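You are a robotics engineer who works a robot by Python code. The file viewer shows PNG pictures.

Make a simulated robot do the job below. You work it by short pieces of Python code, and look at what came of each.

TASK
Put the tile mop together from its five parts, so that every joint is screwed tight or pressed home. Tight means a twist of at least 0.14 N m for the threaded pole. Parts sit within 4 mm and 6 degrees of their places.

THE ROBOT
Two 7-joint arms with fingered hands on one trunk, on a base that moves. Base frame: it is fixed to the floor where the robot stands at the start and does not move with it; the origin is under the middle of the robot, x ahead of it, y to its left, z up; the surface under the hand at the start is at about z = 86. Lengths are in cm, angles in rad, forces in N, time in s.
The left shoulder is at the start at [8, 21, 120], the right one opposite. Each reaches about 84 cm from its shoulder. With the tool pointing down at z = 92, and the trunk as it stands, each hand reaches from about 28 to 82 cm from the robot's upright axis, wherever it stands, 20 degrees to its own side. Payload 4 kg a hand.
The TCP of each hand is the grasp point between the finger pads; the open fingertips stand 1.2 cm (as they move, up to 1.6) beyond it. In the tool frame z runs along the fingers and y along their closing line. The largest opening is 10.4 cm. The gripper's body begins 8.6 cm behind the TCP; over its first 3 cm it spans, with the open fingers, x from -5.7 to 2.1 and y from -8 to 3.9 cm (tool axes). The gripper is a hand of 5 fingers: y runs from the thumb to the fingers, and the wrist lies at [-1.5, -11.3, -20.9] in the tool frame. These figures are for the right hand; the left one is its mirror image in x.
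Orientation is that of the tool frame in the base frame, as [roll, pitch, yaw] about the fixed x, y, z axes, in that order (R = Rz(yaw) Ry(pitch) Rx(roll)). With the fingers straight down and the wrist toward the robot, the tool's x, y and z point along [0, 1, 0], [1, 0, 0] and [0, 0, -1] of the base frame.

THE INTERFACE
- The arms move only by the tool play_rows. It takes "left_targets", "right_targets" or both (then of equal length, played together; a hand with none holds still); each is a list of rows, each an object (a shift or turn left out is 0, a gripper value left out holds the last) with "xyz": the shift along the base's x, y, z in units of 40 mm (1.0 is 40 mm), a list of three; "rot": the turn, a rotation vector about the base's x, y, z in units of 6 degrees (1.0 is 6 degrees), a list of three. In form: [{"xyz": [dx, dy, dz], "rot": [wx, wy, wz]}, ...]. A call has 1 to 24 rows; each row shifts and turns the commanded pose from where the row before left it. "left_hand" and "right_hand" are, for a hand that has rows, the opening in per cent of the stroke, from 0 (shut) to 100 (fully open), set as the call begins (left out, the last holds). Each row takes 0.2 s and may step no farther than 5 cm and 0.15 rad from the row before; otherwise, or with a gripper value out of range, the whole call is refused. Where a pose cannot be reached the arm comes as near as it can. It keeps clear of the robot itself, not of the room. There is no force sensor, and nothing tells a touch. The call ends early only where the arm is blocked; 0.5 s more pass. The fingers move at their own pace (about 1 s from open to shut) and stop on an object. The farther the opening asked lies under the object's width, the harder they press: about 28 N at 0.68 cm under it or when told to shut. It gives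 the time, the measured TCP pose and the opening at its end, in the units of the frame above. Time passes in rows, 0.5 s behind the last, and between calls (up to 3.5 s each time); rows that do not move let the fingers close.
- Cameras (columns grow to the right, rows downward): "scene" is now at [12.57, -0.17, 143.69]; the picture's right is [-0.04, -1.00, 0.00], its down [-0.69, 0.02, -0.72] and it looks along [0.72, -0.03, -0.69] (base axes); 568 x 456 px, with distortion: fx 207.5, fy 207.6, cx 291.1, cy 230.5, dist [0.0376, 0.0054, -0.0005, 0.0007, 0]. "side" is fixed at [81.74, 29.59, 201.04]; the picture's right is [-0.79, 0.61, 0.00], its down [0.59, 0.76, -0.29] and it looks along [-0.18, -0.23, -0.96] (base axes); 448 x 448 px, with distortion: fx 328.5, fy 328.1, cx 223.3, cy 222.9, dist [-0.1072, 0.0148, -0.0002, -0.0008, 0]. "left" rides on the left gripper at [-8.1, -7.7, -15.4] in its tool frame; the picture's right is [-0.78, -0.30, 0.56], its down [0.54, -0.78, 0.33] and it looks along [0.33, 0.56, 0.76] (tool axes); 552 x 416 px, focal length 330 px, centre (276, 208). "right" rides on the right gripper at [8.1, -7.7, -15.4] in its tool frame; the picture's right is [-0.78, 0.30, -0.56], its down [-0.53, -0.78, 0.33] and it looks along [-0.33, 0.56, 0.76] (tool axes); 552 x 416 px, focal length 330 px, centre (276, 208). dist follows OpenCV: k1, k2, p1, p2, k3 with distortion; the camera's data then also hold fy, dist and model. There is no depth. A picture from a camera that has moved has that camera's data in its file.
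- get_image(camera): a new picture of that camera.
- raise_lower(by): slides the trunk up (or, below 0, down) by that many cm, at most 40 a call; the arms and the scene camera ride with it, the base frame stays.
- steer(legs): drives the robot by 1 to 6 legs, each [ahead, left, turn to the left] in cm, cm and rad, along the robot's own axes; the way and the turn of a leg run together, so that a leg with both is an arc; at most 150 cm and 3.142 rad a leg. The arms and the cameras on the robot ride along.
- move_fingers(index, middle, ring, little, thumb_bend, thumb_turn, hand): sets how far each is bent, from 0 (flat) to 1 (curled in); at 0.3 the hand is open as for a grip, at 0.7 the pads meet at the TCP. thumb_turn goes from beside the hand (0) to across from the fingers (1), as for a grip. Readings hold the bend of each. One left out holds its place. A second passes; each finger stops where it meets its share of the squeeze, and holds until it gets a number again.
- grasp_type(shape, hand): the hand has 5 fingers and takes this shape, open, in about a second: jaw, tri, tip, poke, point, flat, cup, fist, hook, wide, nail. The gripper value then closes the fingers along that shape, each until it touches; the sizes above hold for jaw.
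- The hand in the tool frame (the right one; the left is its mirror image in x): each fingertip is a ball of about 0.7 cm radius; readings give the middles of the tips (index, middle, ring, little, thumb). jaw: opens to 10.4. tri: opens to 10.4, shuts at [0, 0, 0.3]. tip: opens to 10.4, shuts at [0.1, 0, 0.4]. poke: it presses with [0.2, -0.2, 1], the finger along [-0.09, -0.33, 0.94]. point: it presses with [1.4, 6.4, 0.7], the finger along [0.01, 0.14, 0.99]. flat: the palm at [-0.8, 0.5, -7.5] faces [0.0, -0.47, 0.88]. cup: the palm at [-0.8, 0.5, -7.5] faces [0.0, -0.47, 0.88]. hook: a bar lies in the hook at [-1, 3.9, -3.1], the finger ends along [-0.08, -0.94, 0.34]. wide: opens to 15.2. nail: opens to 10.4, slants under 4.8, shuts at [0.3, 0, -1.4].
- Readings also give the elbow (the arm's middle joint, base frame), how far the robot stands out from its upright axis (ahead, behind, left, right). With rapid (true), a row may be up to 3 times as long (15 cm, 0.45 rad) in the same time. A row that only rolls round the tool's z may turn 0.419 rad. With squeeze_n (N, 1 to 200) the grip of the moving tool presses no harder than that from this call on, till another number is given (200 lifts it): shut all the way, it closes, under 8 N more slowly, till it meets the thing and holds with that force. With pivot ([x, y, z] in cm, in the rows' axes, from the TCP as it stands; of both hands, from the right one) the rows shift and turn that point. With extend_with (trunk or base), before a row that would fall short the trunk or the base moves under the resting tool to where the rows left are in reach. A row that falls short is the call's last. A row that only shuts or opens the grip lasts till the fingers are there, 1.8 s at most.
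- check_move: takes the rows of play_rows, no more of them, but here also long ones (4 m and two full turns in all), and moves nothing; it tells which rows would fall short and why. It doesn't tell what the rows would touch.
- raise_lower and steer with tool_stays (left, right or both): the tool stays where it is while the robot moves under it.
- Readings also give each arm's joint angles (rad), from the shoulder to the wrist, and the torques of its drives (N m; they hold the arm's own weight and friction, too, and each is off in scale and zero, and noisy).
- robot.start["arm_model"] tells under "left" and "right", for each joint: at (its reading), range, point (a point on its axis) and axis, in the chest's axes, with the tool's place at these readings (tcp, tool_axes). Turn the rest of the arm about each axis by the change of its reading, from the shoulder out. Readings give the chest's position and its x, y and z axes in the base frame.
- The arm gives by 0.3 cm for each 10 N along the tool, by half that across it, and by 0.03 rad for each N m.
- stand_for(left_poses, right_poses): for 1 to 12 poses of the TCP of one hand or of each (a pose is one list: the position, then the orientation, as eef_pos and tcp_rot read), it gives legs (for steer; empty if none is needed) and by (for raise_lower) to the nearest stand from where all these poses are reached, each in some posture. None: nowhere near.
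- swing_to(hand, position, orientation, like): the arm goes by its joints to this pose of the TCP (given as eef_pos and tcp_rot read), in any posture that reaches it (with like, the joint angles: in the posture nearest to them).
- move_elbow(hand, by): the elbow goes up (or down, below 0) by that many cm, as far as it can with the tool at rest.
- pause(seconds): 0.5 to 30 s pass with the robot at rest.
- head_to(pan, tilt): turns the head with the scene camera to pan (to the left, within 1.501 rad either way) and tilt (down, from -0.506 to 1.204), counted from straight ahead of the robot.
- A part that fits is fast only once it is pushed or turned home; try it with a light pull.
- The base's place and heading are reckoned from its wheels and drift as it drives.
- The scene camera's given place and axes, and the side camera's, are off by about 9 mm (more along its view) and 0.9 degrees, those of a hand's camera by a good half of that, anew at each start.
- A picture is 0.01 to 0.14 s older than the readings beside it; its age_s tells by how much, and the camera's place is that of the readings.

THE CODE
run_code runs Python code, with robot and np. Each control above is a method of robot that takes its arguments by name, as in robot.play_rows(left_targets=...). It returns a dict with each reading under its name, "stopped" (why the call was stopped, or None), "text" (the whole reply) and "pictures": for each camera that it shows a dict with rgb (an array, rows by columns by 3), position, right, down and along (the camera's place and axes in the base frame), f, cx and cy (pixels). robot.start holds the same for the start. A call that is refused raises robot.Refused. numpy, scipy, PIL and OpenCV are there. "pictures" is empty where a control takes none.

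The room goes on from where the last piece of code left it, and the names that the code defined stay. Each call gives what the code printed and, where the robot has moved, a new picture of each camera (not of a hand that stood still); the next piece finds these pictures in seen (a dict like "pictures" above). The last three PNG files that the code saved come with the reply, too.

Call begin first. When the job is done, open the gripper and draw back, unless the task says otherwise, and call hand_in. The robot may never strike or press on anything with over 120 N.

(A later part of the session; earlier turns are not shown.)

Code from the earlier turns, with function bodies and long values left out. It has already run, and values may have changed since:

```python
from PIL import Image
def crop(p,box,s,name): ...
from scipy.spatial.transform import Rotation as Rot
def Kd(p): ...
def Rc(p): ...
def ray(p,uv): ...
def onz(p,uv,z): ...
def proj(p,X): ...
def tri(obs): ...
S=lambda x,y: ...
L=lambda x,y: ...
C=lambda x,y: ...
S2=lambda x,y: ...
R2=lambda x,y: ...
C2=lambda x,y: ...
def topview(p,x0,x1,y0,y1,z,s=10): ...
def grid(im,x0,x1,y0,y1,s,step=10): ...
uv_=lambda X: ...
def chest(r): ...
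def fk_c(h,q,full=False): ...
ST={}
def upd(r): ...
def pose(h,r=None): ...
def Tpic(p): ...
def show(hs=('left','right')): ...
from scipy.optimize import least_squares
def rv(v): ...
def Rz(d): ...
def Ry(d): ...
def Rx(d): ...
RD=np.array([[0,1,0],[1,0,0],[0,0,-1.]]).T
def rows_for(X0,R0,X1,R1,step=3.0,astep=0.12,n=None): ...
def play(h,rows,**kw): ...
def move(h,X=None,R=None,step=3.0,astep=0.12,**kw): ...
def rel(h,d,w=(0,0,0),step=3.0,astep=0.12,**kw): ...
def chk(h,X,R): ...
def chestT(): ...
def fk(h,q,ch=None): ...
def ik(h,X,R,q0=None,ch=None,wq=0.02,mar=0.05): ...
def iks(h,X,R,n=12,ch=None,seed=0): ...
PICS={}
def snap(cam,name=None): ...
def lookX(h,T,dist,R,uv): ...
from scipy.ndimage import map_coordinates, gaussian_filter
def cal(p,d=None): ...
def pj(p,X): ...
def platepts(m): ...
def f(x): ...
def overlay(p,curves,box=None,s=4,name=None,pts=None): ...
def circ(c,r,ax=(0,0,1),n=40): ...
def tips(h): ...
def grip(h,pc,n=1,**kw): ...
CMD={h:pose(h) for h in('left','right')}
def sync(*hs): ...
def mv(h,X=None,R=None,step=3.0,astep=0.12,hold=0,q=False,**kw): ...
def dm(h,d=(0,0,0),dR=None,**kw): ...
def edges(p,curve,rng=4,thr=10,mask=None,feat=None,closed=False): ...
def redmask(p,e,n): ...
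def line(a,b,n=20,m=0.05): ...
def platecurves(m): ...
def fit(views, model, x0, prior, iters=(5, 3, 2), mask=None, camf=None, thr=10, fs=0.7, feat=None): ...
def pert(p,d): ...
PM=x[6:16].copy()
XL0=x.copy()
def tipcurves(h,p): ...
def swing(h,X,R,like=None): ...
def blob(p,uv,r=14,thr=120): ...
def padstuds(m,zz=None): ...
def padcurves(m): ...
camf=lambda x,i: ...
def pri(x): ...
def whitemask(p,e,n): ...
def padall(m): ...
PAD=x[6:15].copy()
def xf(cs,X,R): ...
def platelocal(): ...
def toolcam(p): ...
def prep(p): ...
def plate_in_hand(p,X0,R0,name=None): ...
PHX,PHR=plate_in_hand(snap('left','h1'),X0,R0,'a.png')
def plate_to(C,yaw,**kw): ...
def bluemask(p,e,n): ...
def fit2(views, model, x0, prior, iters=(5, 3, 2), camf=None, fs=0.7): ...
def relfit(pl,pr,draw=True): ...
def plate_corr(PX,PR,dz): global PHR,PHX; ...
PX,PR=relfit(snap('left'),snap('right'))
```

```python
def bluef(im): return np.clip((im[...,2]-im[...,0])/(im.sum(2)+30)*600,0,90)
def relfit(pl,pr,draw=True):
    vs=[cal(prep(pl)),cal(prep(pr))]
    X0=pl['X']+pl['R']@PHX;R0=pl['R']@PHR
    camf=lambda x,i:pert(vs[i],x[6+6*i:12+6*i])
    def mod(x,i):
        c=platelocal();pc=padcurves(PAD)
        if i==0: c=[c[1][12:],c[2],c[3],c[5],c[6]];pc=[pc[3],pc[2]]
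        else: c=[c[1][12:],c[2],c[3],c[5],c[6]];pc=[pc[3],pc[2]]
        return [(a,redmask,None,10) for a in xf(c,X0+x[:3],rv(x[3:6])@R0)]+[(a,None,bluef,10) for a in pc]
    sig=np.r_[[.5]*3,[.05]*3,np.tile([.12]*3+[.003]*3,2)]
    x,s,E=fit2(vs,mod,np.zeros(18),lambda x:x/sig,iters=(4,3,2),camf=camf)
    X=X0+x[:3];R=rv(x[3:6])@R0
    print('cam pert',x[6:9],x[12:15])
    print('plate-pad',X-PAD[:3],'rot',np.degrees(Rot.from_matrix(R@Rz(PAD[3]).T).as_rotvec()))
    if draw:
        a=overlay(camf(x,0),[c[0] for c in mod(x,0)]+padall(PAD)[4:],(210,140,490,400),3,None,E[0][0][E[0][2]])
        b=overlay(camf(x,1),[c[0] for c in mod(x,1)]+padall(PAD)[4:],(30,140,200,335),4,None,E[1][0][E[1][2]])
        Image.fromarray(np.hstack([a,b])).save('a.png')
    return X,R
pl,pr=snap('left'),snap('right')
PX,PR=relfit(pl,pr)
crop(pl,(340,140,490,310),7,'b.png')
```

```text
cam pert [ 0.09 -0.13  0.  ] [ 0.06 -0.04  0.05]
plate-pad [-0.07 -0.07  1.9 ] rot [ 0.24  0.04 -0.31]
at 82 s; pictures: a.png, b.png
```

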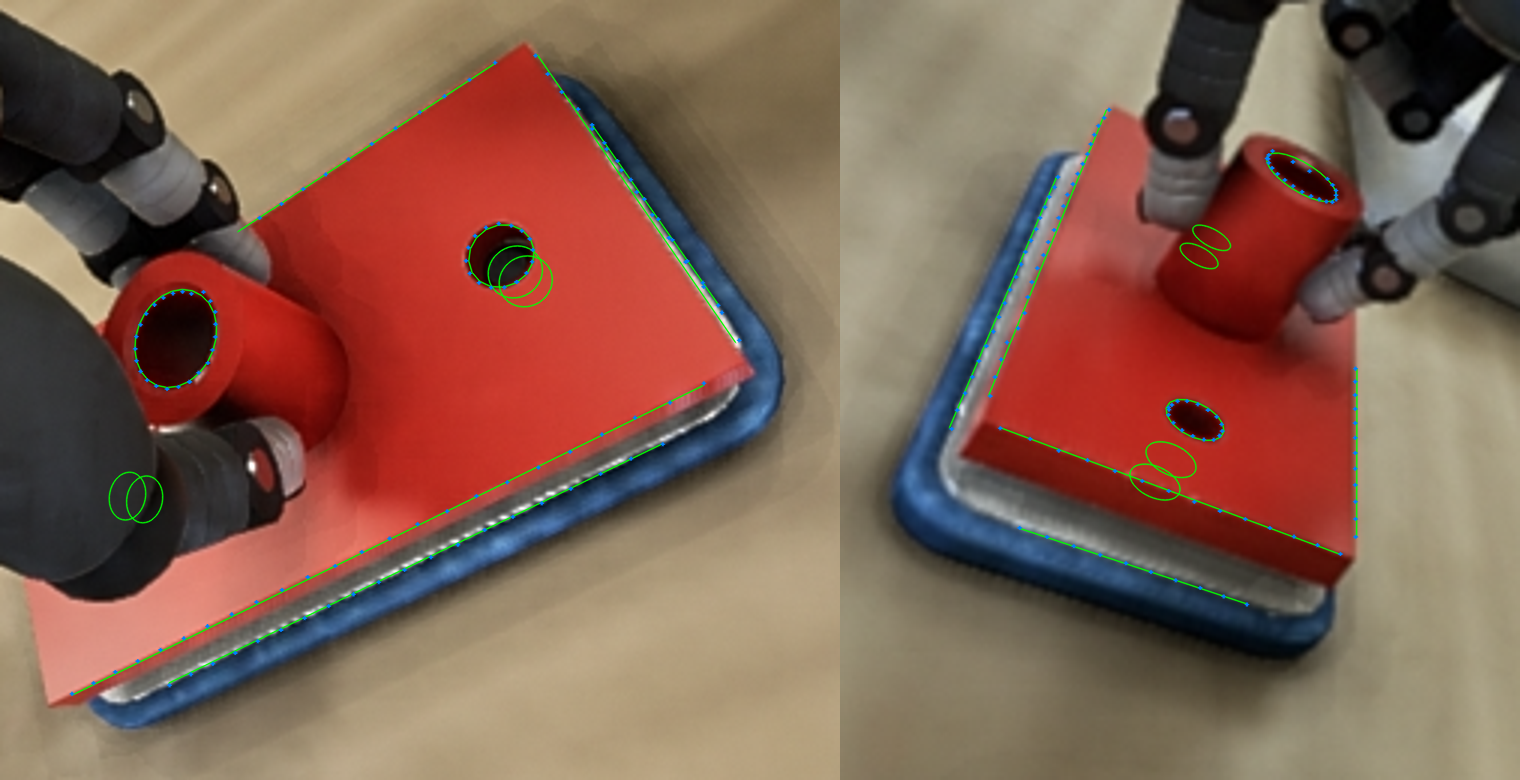

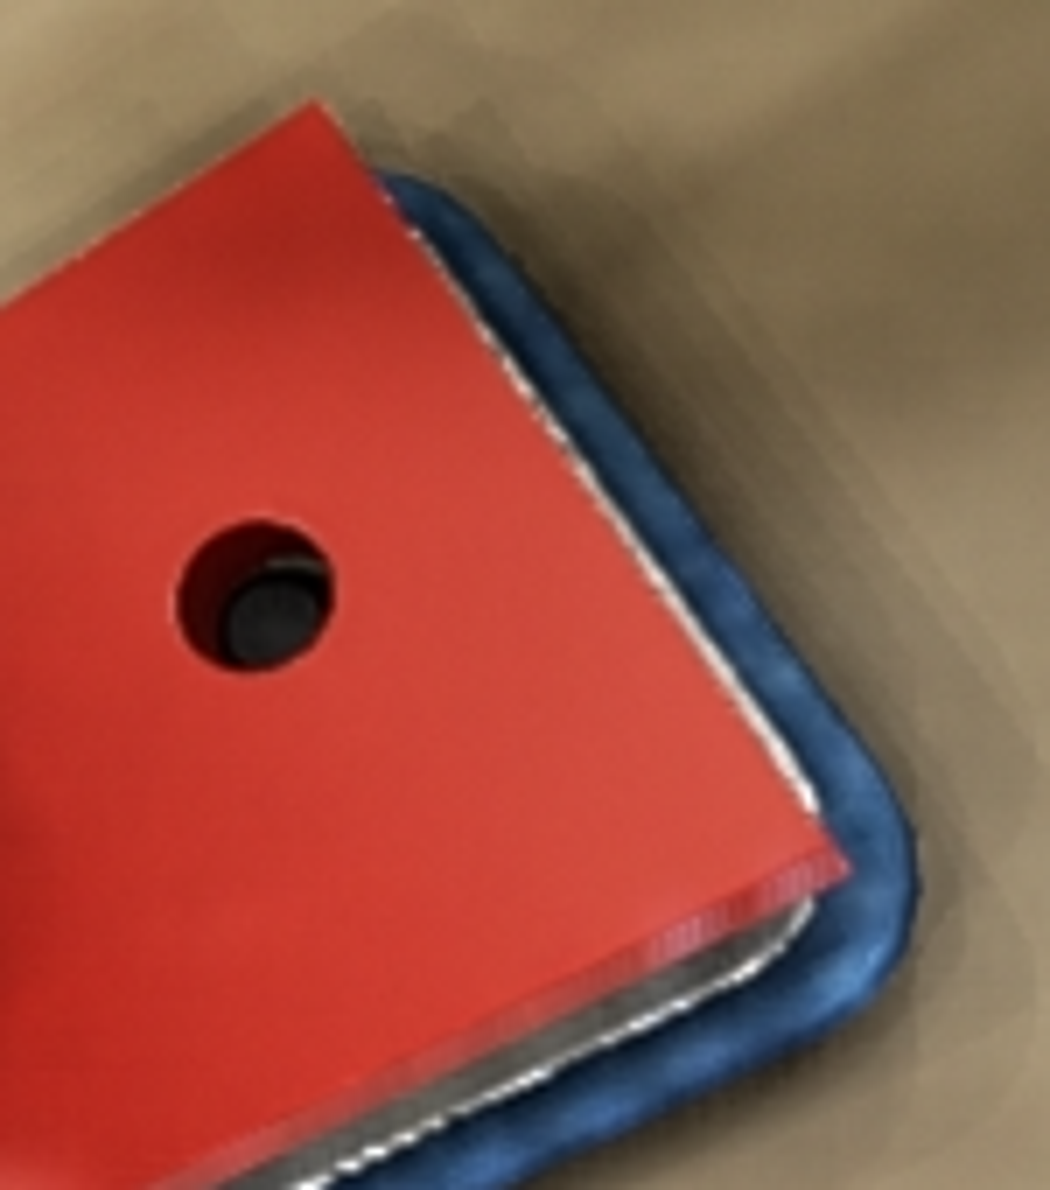

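```python
plate_corr(PX,PR,1.55)
dm('left',[0,0,-0.7],step=0.25,hold=2);tips('left')
PX,PR=relfit(snap('left'),snap('right'));show(['left'])
```

```text
left cmd [ 64.9  -19.65  90.97] err [-0.17  0.27 -0.  ] [ 0.06  0.08 -0.18]
left cmd [ 64.9  -19.65  90.27] err [-0.08  0.06  0.11] [ 0.06  0.03 -0.06]
left tri w 1.92 [[-0.88, 1.6, 0.36], [0.94, 1.6, 0.33], [2.58, -0.47, -6.53], [3.64, -0.52, -7.06], [-0.1, -2.13, 0.23]] [0.63, 0.63, 1.0, 1.0, 0.6, 1.0]
cam pert [-0.07 -0.21 -0.06] [-0.05 -0.01  0.05]
plate-pad [-0.01  0.07  1.07] rot [0.09 0.24 1.67]
left pos [ 64.82 -19.59  90.38] x [ 0.03  1.   -0.02] y [ 1.   -0.03  0.01] z [ 0.01 -0.02 -1.  ] w 1.92 
   q [0.232, 0.908, -1.196, 1.588, 0.318, -1.511, 1.0] tq [-0.07, 10.4, 2.86, 2.67, -0.19, 0.33, 0.04] elb [ 41.78   8.81 100.77] bend [0.63, 0.63, 1.0, 1.0, 0.6, 1.0]
t 84.3 chest [ 12.11 -19.95 120.02] hd 0.016000000000000014
at 84 s; pictures: scene, left, side, a.png
```

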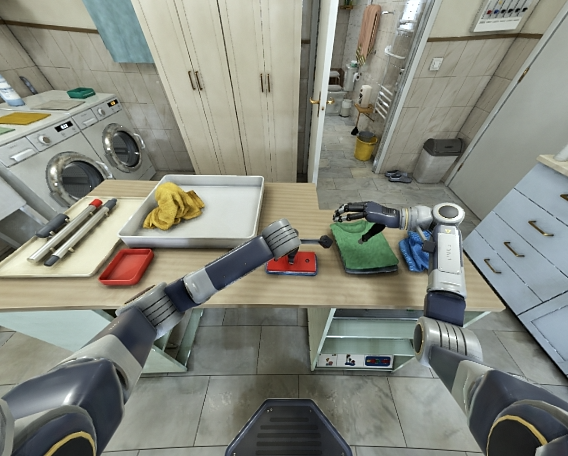

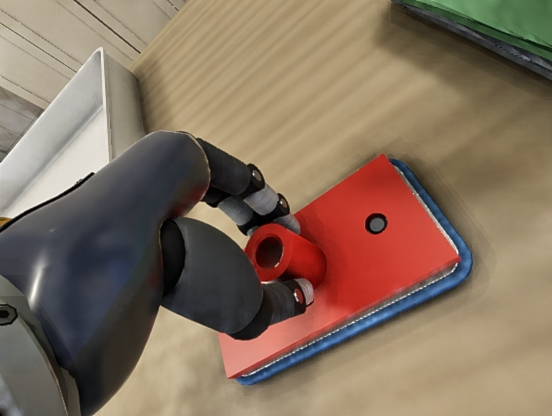

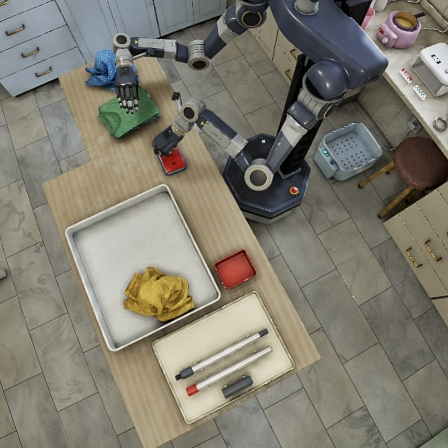

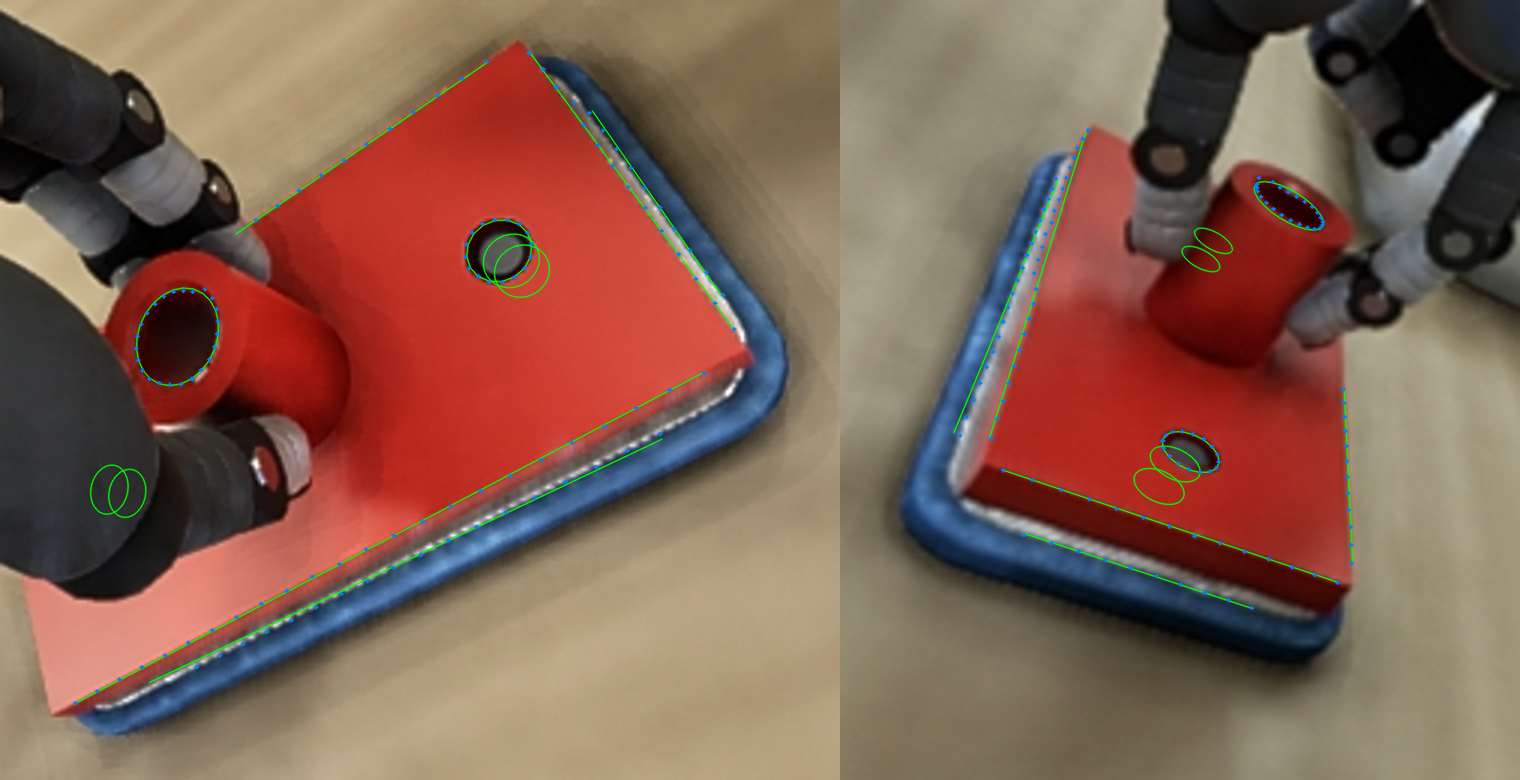

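```python
def relfit(pl,pr,draw=True):
    global PAD
    vs=[cal(prep(pl)),cal(prep(pr))]
    X0=pl['X']+pl['R']@PHX;R0=pl['R']@PHR
    camf=lambda x,i:pert(vs[i],x[6+6*i:12+6*i])
    def pad(x): m=PAD.copy();m[:2]+=x[18:20];m[3]+=x[20];return m
    def mod(x,i):
        c=platelocal();pc=padcurves(pad(x))
        c=[c[1][12:],c[2],c[3],c[5],c[6]];pc=[pc[3],pc[2]]
        return [(a,redmask,None,10) for a in xf(c,X0+x[:3],rv(x[3:6])@R0)]+[(a,None,bluef,10) for a in pc]
    sig=np.r_[[.5]*3,[.05]*3,np.tile([.12]*3+[.003]*3,2),.3,.3,3]
    x,s,E=fit2(vs,mod,np.zeros(21),lambda x:x/sig,iters=(5,4,3,2),camf=camf)
    X=X0+x[:3];R=rv(x[3:6])@R0;PAD=pad(x);x[18:]=0
    print('pad',PAD[:4],'plate-pad',X-PAD[:3],'rot',np.degrees(Rot.from_matrix(R@Rz(PAD[3]).T).as_rotvec()))
    if draw:
        a=overlay(camf(x,0),[c[0] for c in mod(x,0)],(210,140,490,400),3,None,E[0][0][E[0][2]])
        b=overlay(camf(x,1),[c[0] for c in mod(x,1)],(30,140,200,335),4,None,E[1][0][E[1][2]])
        Image.fromarray(np.hstack([a,b])).save('a.png')
    return X,R
def reanchor(PX,PR):
    global PHX,PHR
    Xh,Rh=pose('left');PHX=Rh.T@(PX-Xh);PHR=Rh.T@PR
reanchor(PX,PR);PX,PR=relfit(snap('left'),snap('right'))
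for k in range(3):
    dm('left',[0,0,-0.35],step=0.2,hold=1);tips('left');print(ST['r']['left_joint torques'])
    PX,PR=relfit(snap('left'),snap('right'));reanchor(PX,PR)
```

```text
pad [ 64.68 -19.45  86.92  88.39] plate-pad [-0.    0.05  1.11] rot [0.31 0.18 0.59]
left cmd [ 64.9  -19.65  89.92] err [-0.05  0.05  0.44] [ 0.05 -0.09 -0.17]
left tri w 1.93 [[-0.88, 1.6, 0.36], [0.94, 1.6, 0.33], [2.58, -0.47, -6.53], [3.64, -0.52, -7.06], [-0.1, -2.13, 0.23]] [0.63, 0.64, 1.0, 1.0, 0.6, 1.0]
[-0.23, 9.07, 2.08, 1.43, -0.05, 0.23, 0.02]
pad [ 64.7  -19.43  86.92  88.43] plate-pad [0.   0.05 1.12] rot [0.27 0.12 0.57]
left cmd [ 64.9  -19.65  89.57] err [-0.17  0.12  0.79] [-0.3  -0.48 -0.16]
left tri w 1.94 [[-0.88, 1.6, 0.36], [0.86, 1.57, 0.31], [2.58, -0.47, -6.53], [3.64, -0.52, -7.06], [-0.1, -2.13, 0.23]] [0.63, 0.64, 1.0, 1.0, 0.6, 1.0]
[0.22, 6.58, 0.58, 0.33, 0.6, -0.43, -0.08]
pad [ 64.67 -19.54  86.92  88.45] plate-pad [0.   0.05 1.12] rot [0.27 0.23 0.62]
left cmd [ 64.9  -19.65  89.22] err [-0.07  0.12  1.09] [-0.42 -0.47 -0.22]
left tri w 2.07 [[-0.88, 1.6, 0.36], [0.79, 1.64, 0.25], [2.58, -0.47, -6.53], [3.64, -0.52, -7.06], [-0.1, -2.13, 0.23]] [0.63, 0.64, 1.0, 1.0, 0.59, 1.0]
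[0.08, 5.83, -0.18, -1.03, 0.58, -0.38, -0.16]
pad [ 64.71 -19.55  86.92  88.42] plate-pad [0.   0.05 1.14] rot [0.36 0.16 0.57]
at 87 s; pictures: scene, side, a.png
```

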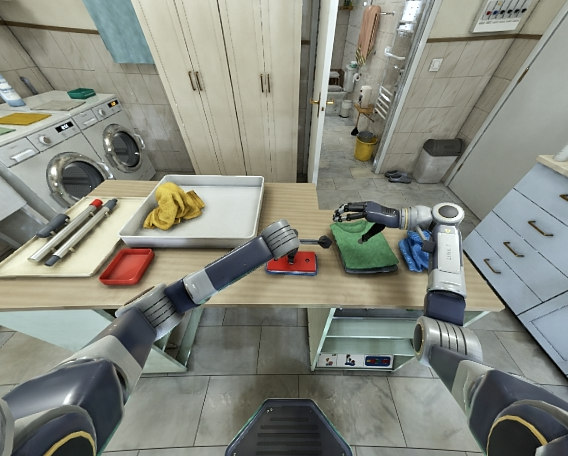

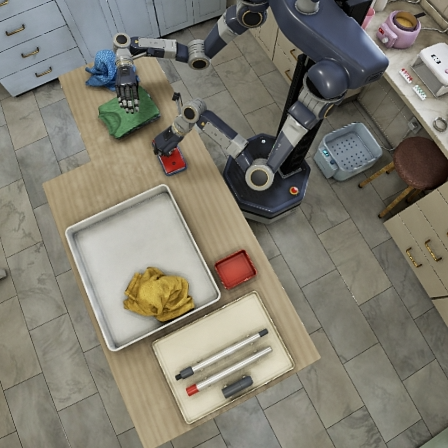

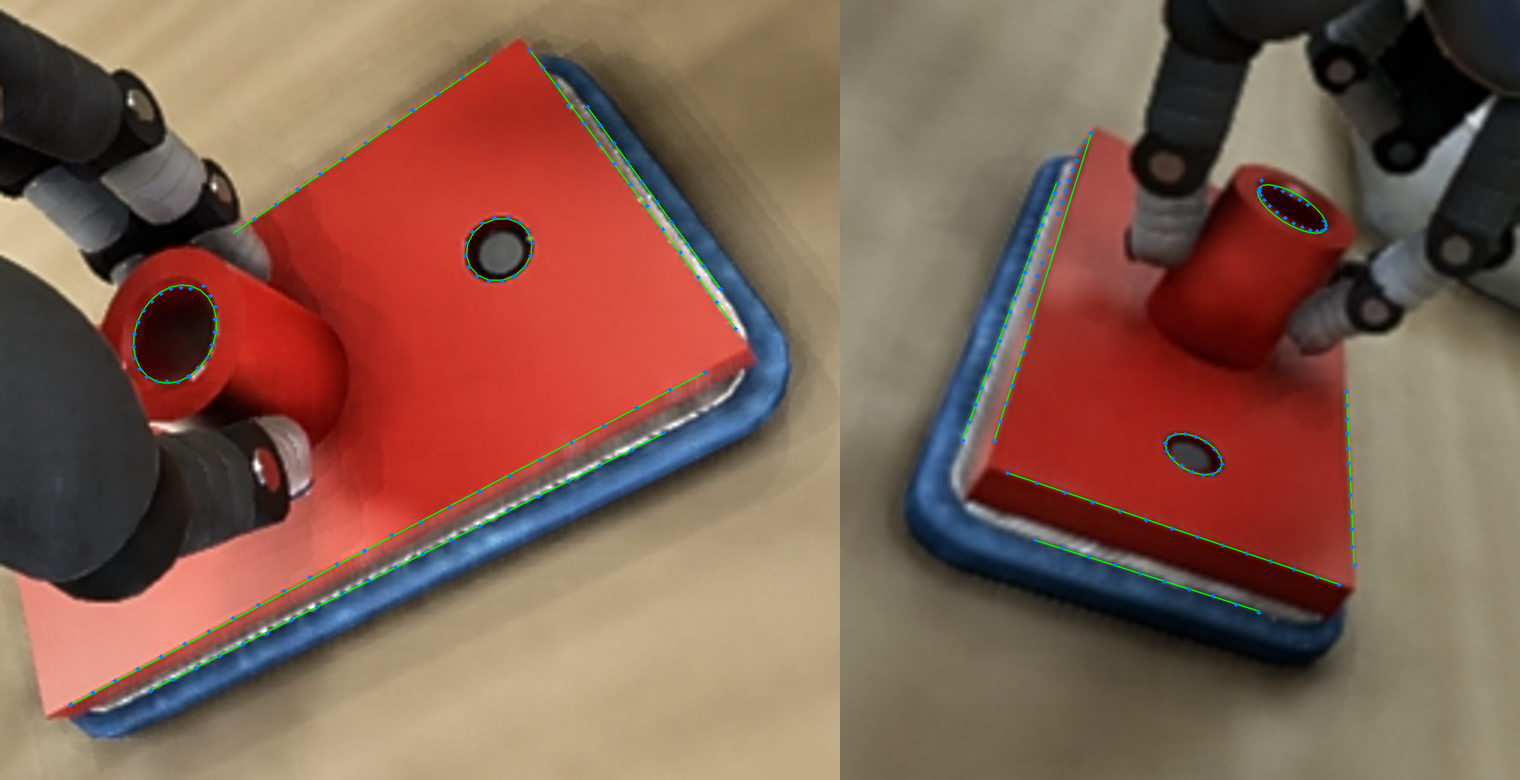

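```python
def jac(h,q=None,ch=None,pt=None):
    q=ST['r'][h+'_joint angles'] if q is None else q
    c,Rh=ch or chestT();X,R,pts,ax=fk_c(h,q,True);pts=pts@Rh.T+c;ax=ax@Rh.T;X=c+Rh@X if pt is None else pt
    return np.vstack([np.cross(ax,X-pts).T/100,ax.T])
def tq(h,n=1):
    o=[ST['r'][h+'_joint torques']]
    for i in range(n-1):
        upd(robot.pause(seconds=0.5));o.append(ST['r'][h+'_joint torques'])
    return np.mean(o,0)
t1=tq('left',3);J=jac('left')
dm('left',[0,0,1.15],step=0.3,hold=1);t0=tq('left',3);print(t1,t0)
print('F',np.linalg.lstsq(J[:3].T,t1-t0,rcond=None)[0],np.linalg.lstsq(J.T,t1-t0,rcond=None)[0],J[2])
v=[cal(PICS[n]) for n in('LC3','LC2','LC4')]
ims=[]
for i,(p,n) in enumerate(zip(v,(3,2,4))):
    p=pert(p,XL0[16+6*n:22+6*n]);cs=platecurves(PM)
    box=[(470,170,552,280),(460,70,552,180),(410,200,540,310)][i]
    ims.append(overlay(p,[c-[0,0,d] for c in cs[2:4] for d in(0,.6,.8)],box,6))
Image.fromarray(np.hstack(ims)).save('a.png')
```

```text
left cmd [ 64.9  -19.65  90.37] err [-0.07  0.08 -0.04] [ 0.    0.14 -0.06]
[ 0.55  5.84 -0.1  -0.95  0.48 -0.48 -0.12] [ 0.52 11.76  3.56  3.83 -0.74  0.56  0.05]
F [  3.11  -1.   -17.6 ] [  3.88  -1.85 -16.77   0.26   0.46   0.1 ] [ 0.    0.39  0.25  0.25 -0.09  0.08  0.01]
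at 90 s; pictures: scene, side, a.png
```

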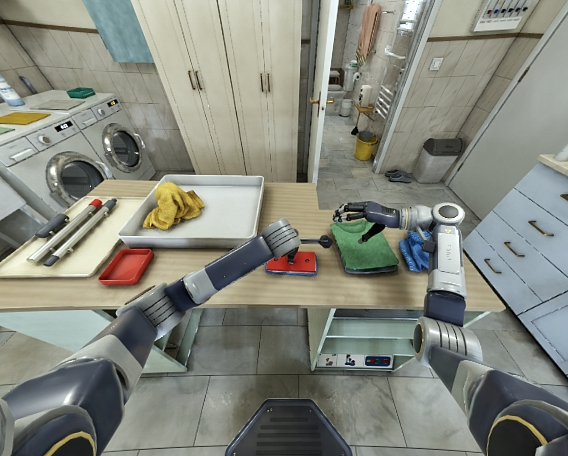

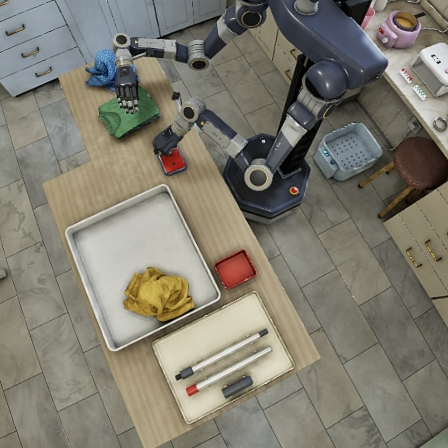

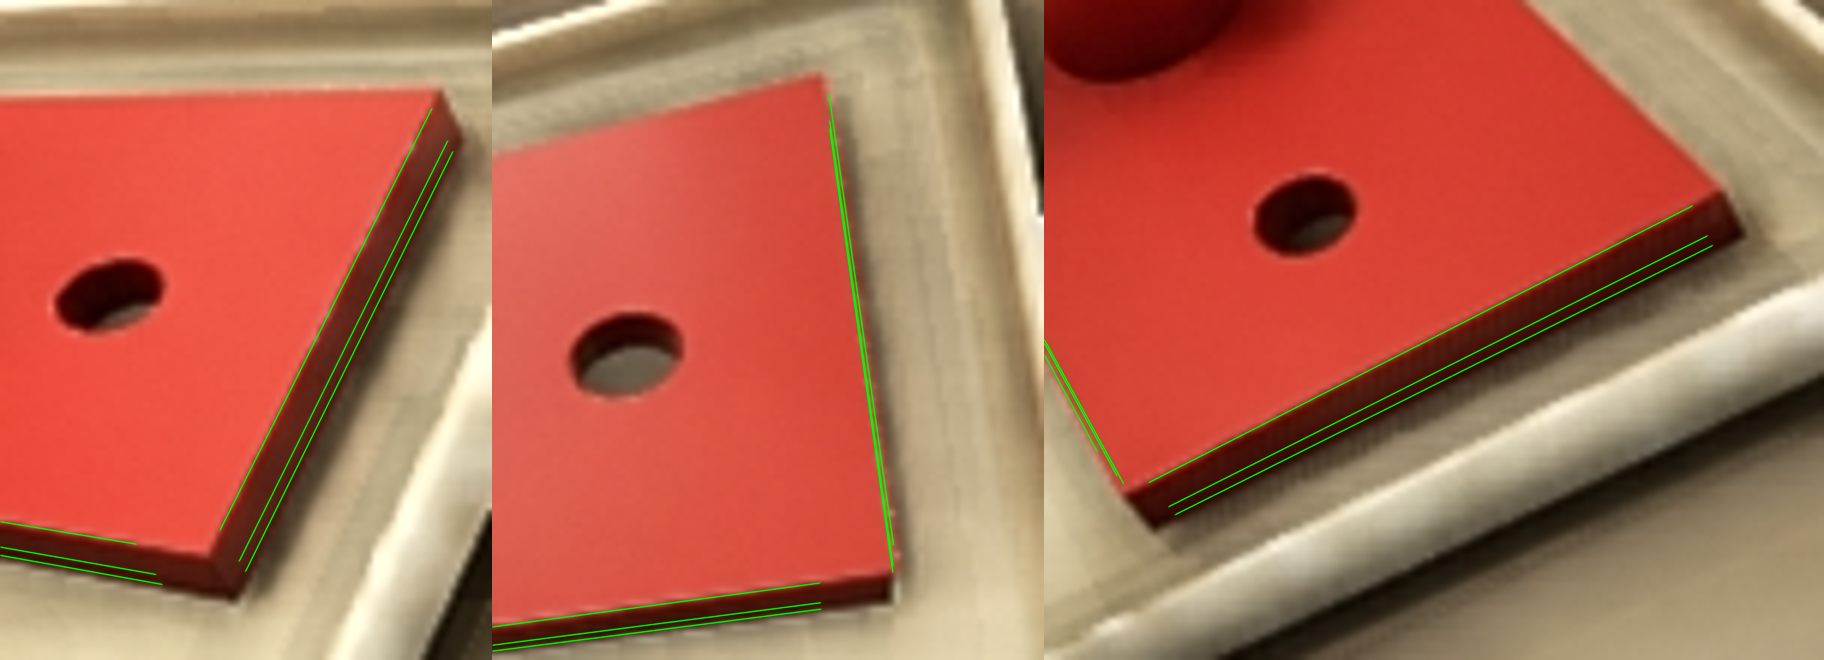

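```python
grip('left',60,2)
dm('left',[0,0,8],step=2)
upd(robot.grasp_type(shape='poke',hand='left'));tips('left')
fd=np.array([0.09,-0.33,0.94]);fd/=np.linalg.norm(fd);ftip=np.array([-0.2,-0.2,1.0])
def align(a,b):
    a=np.array(a,float)/np.linalg.norm(a);b=np.array(b,float)/np.linalg.norm(b);c=np.cross(a,b);s=np.linalg.norm(c)
    return np.eye(3) if s<1e-9 else rv(c/s*np.arctan2(s,a@b))
RP=align(RD@fd,[0,0,-1])@RD;print(RP)
S_=padstuds(PAD,1.1);print(S_)
for s_ in S_: print(ik('left',s_-RP@ftip,RP))
snap('left','k');snap('right','kr')
```

```text
left tri w 6.33 [[-0.95, 3.77, 0.37], [0.86, 3.81, 0.38], [2.5, -0.71, -5.59], [3.63, -0.73, -6.24], [0.0, -3.91, 0.3]] [0.46, 0.46, 0.95, 0.96, 0.45, 1.0]
left cmd [ 64.9  -19.65  98.37] err [ 0.01  0.15 -0.12] [-0.   -0.03 -0.12]
left poke w 0.0 [[-0.15, 0.67, 0.52], [0.95, -0.49, -4.29], [2.42, -0.68, -5.14], [3.71, -0.78, -5.6], [-1.01, -0.04, -4.03]] [0.65, 0.9, 0.93, 0.92, 1.0, 0.96]
[[ 0.02  0.94  0.33]
 [ 1.    0.02 -0.09]
 [-0.09  0.33 -0.94]]
[[ 64.86 -14.32  88.02]
 [ 64.57 -24.78  88.02]]
(array([ 0.66,  0.64, -1.49,  1.82, -0.12, -1.2 ,  1.07]), np.float64(0.0008385044292217826))
(array([ 0.2 ,  0.78, -1.4 ,  1.62, -0.14, -1.36,  1.33]), np.float64(3.522125682749797e-05))
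at 95 s; pictures: scene, left, side
```

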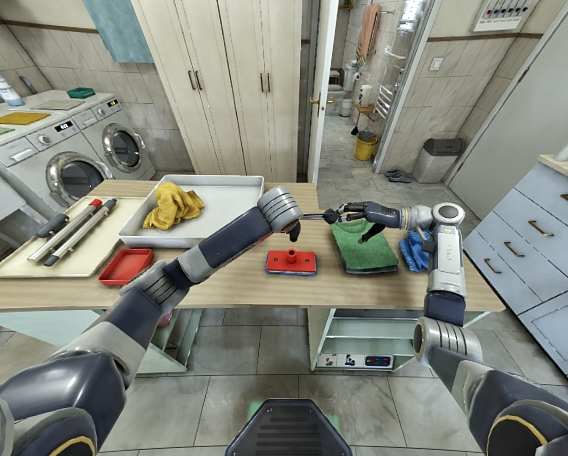

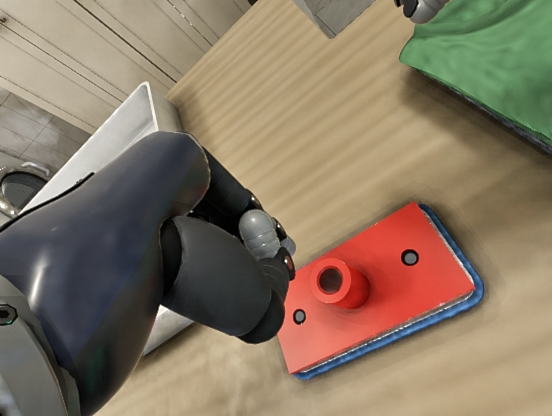

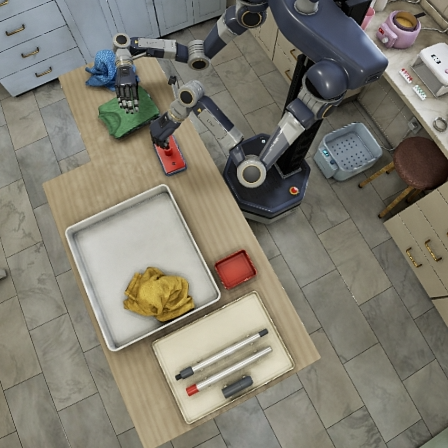

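```python
def gapfit(pr,name=None,left=None):
    vs=[cal(prep(pr))]+([cal(prep(left))] if left else [])
    camf=lambda x,i:pert(vs[i],x[6+6*i:12+6*i])
    def pad(x): m=PAD.copy();m[:2]+=x[3:5];m[3]+=x[5];return m
    def mod(x,i):
        m=pad(x);c=platelocal();pc=padcurves(m)
        c=[c[1],c[2],c[3],c[5],c[4],c[6]];pc=[pc[3],pc[2]]
        return [(a,redmask,None,10) for a in xf(c,m[:3]+[0,0,1.0+x[0]],Rz(m[3])@Ry(x[1])@Rx(x[2]))]+[(a,None,bluef,10) for a in pc]
    sig=np.r_[.5,2,.5,.3,.3,3,np.tile([.12]*3+[.003]*3,len(vs))]
    x,s,E=fit2(vs,mod,np.zeros(len(sig)),lambda x:x/sig,iters=(4,3,2),camf=camf)
    print('top over pad %.2f tilt %.2f %.2f'%(1+x[0],x[1],x[2]),pad(x)[:4])
    if name: overlay(camf(x,0),[c[0] for c in mod(x,0)],(30,140,200,335),5,name,E[0][0][E[0][2]])
    return x
gapfit(PICS['kr']);gapfit(PICS['kr'],left=PICS['k'])
ax_=Rz(PAD[3])[:,0];T=PAD[:3]+6.6*ax_+[0,0,1.1]
tc=np.array(ST['r']['left_fingertips'][0]);print(tc)
XP=T+[0,0,0.7]-RP@tc
mv('left',XP+[0,0,8],RP);mv('left',XP+[0,0,0.6],RP,step=1.5,hold=1);tips('left')
t0=tq('left',2);J=jac('left');ims=[snap('right')['rgb'][100:340,20:240]]
for dz in(-0.6,-1.2,-1.8):
    mv('left',XP+[0,0,dz],RP,step=0.3,hold=1);t1=tq('left',2);print('F',np.linalg.lstsq(J[:3].T,t1-t0,rcond=None)[0]);tips('left')
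    p=snap('right');gapfit(p);ims.append(p['rgb'][100:340,20:240])
Image.fromarray(np.hstack(ims)).resize((1760,480),Image.BICUBIC).save('a.png')
```

```text
top over pad 1.04 tilt 0.35 0.24 [ 64.69 -19.73  86.92  87.68]
top over pad 1.08 tilt 0.08 -0.14 [ 64.66 -19.53  86.92  87.74]
[-0.15  0.67  0.52]
left cmd [ 64.09 -12.77  96.98] err [0.08 0.3  0.  ] [-0.05 -0.05  0.09]
left cmd [ 64.09 -12.77  89.58] err [0.05 0.23 0.15] [0.07 0.23 0.07]
left poke w 0.0 [[-0.2, 0.16, 0.31], [0.96, -0.41, -4.71], [2.46, -0.66, -5.44], [3.78, -0.74, -6.06], [-0.62, -0.28, -4.09]] [0.71, 0.93, 0.95, 0.96, 1.0, 1.0]
left cmd [ 64.09 -12.77  88.38] err [-0.09  0.15  0.54] [-0.06 -0.34  0.12]
F [ 0.3  -0.35 -8.64]
left poke w 0.0 [[-0.27, 0.18, 0.34], [0.96, -0.41, -4.71], [2.46, -0.66, -5.44], [3.78, -0.74, -6.06], [-0.62, -0.28, -4.09]] [0.71, 0.93, 0.95, 0.96, 1.0, 1.0]
top over pad 1.06 tilt 0.33 0.36 [ 64.72 -19.68  86.92  87.66]
left cmd [ 64.09 -12.77  87.78] err [-0.05  0.12  1.14] [-0.3  -0.91 -0.05]
F [  0.37   0.48 -20.04]
left poke w 0.0 [[-0.16, 0.11, 0.28], [0.96, -0.41, -4.71], [2.46, -0.66, -5.44], [3.78, -0.74, -6.06], [-0.62, -0.28, -4.09]] [0.71, 0.93, 0.95, 0.96, 1.0, 1.0]
top over pad 1.07 tilt 0.34 0.20 [ 64.68 -19.66  86.92  87.79]
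left cmd [ 64.09 -12.77  87.18] err [-0.02  0.09  1.76] [-0.25 -1.71 -0.15]
F [  1.39  -1.06 -30.48]
left poke w 0.0 [[-0.2, 0.09, 0.26], [0.96, -0.41, -4.71], [2.46, -0.66, -5.44], [3.78, -0.74, -6.06], [-0.62, -0.28, -4.09]] [0.71, 0.93, 0.95, 0.96, 1.0, 1.0]
top over pad 1.06 tilt 0.47 0.30 [ 64.68 -19.69  86.92  87.64]
at 102 s; pictures: scene, left, side, a.png
```

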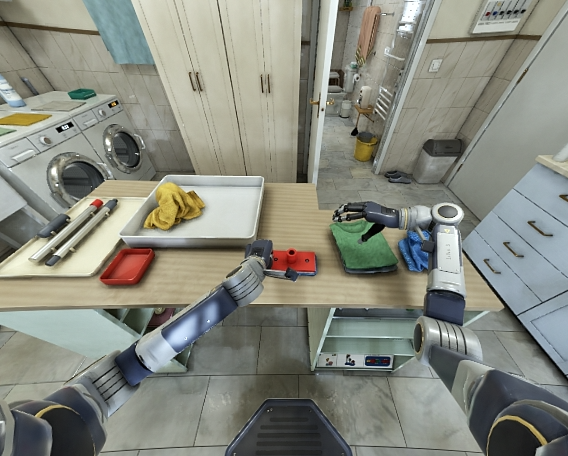

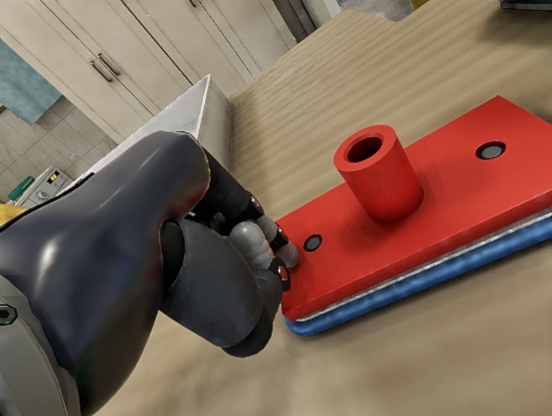

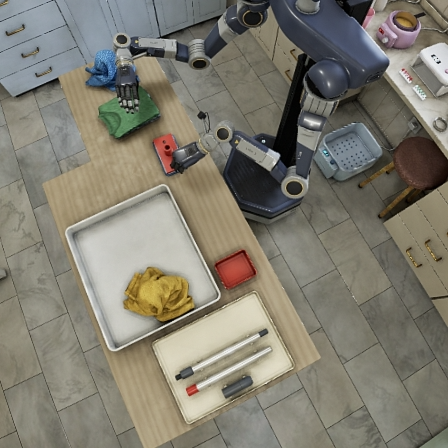

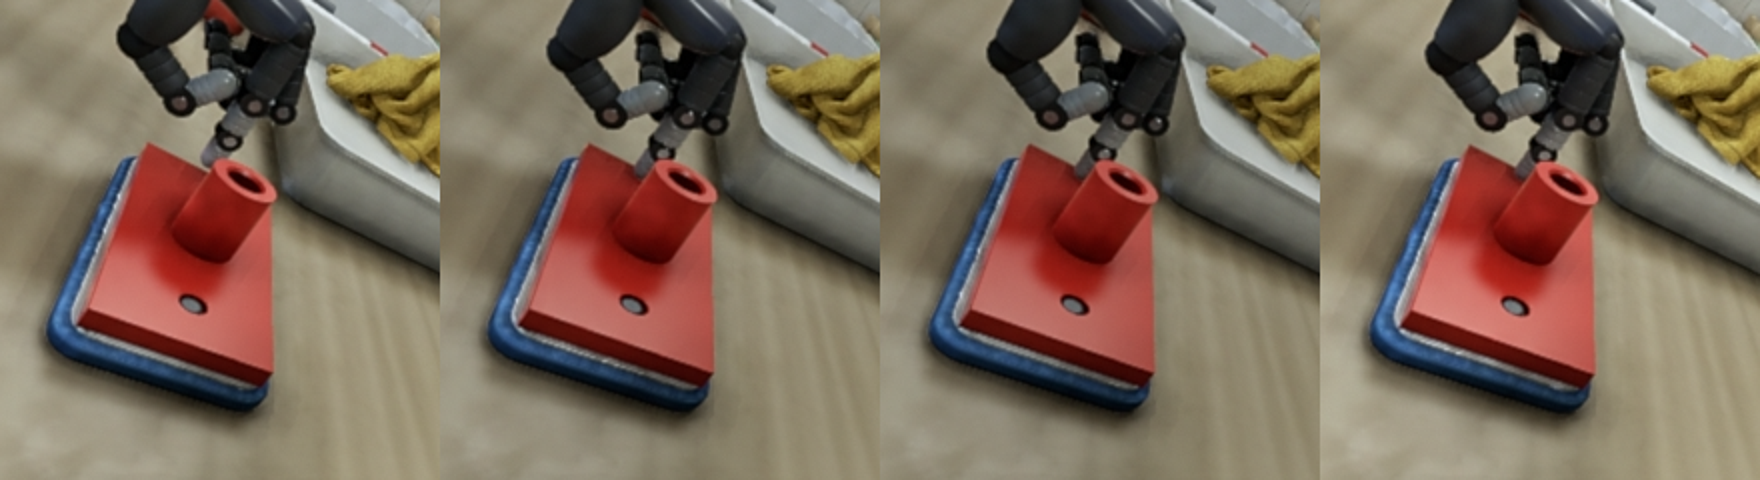

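```python
pa=snap('left')
mv('left',XP+[0,0,-2.6],RP,step=0.3,hold=1);t1=tq('left',2);print('F',np.linalg.lstsq(J[:3].T,t1-t0,rcond=None)[0]);tips('left')
gapfit(snap('right'))
mv('left',XP+[0,0,1.0],RP,step=0.6,hold=1)
gapfit(snap('right'))
pb=snap('left','seam1')
crop(pa,(270,90,552,345),5,'a.png');crop(pb,(270,110,552,365),5,'b.png')
```

```text
left cmd [ 64.09 -12.77  86.38] err [0.07 0.1  2.56] [-0.22 -2.68 -0.12]
F [ -0.98   0.06 -43.6 ]
left poke w 0.0 [[-0.2, 0.09, 0.26], [0.96, -0.41, -4.71], [2.46, -0.66, -5.44], [3.78, -0.74, -6.06], [-0.62, -0.28, -4.09]] [0.71, 0.93, 0.95, 0.96, 1.0, 1.0]
top over pad 1.09 tilt 0.22 0.33 [ 64.68 -19.57  86.92  87.82]
left cmd [ 64.09 -12.77  89.98] err [-0.07  0.07  0.13] [0.24 0.06 0.03]
top over pad 1.05 tilt 0.45 0.36 [ 64.76 -19.67  86.92  87.68]
at 106 s; pictures: scene, left, side, a.png, b.png
```

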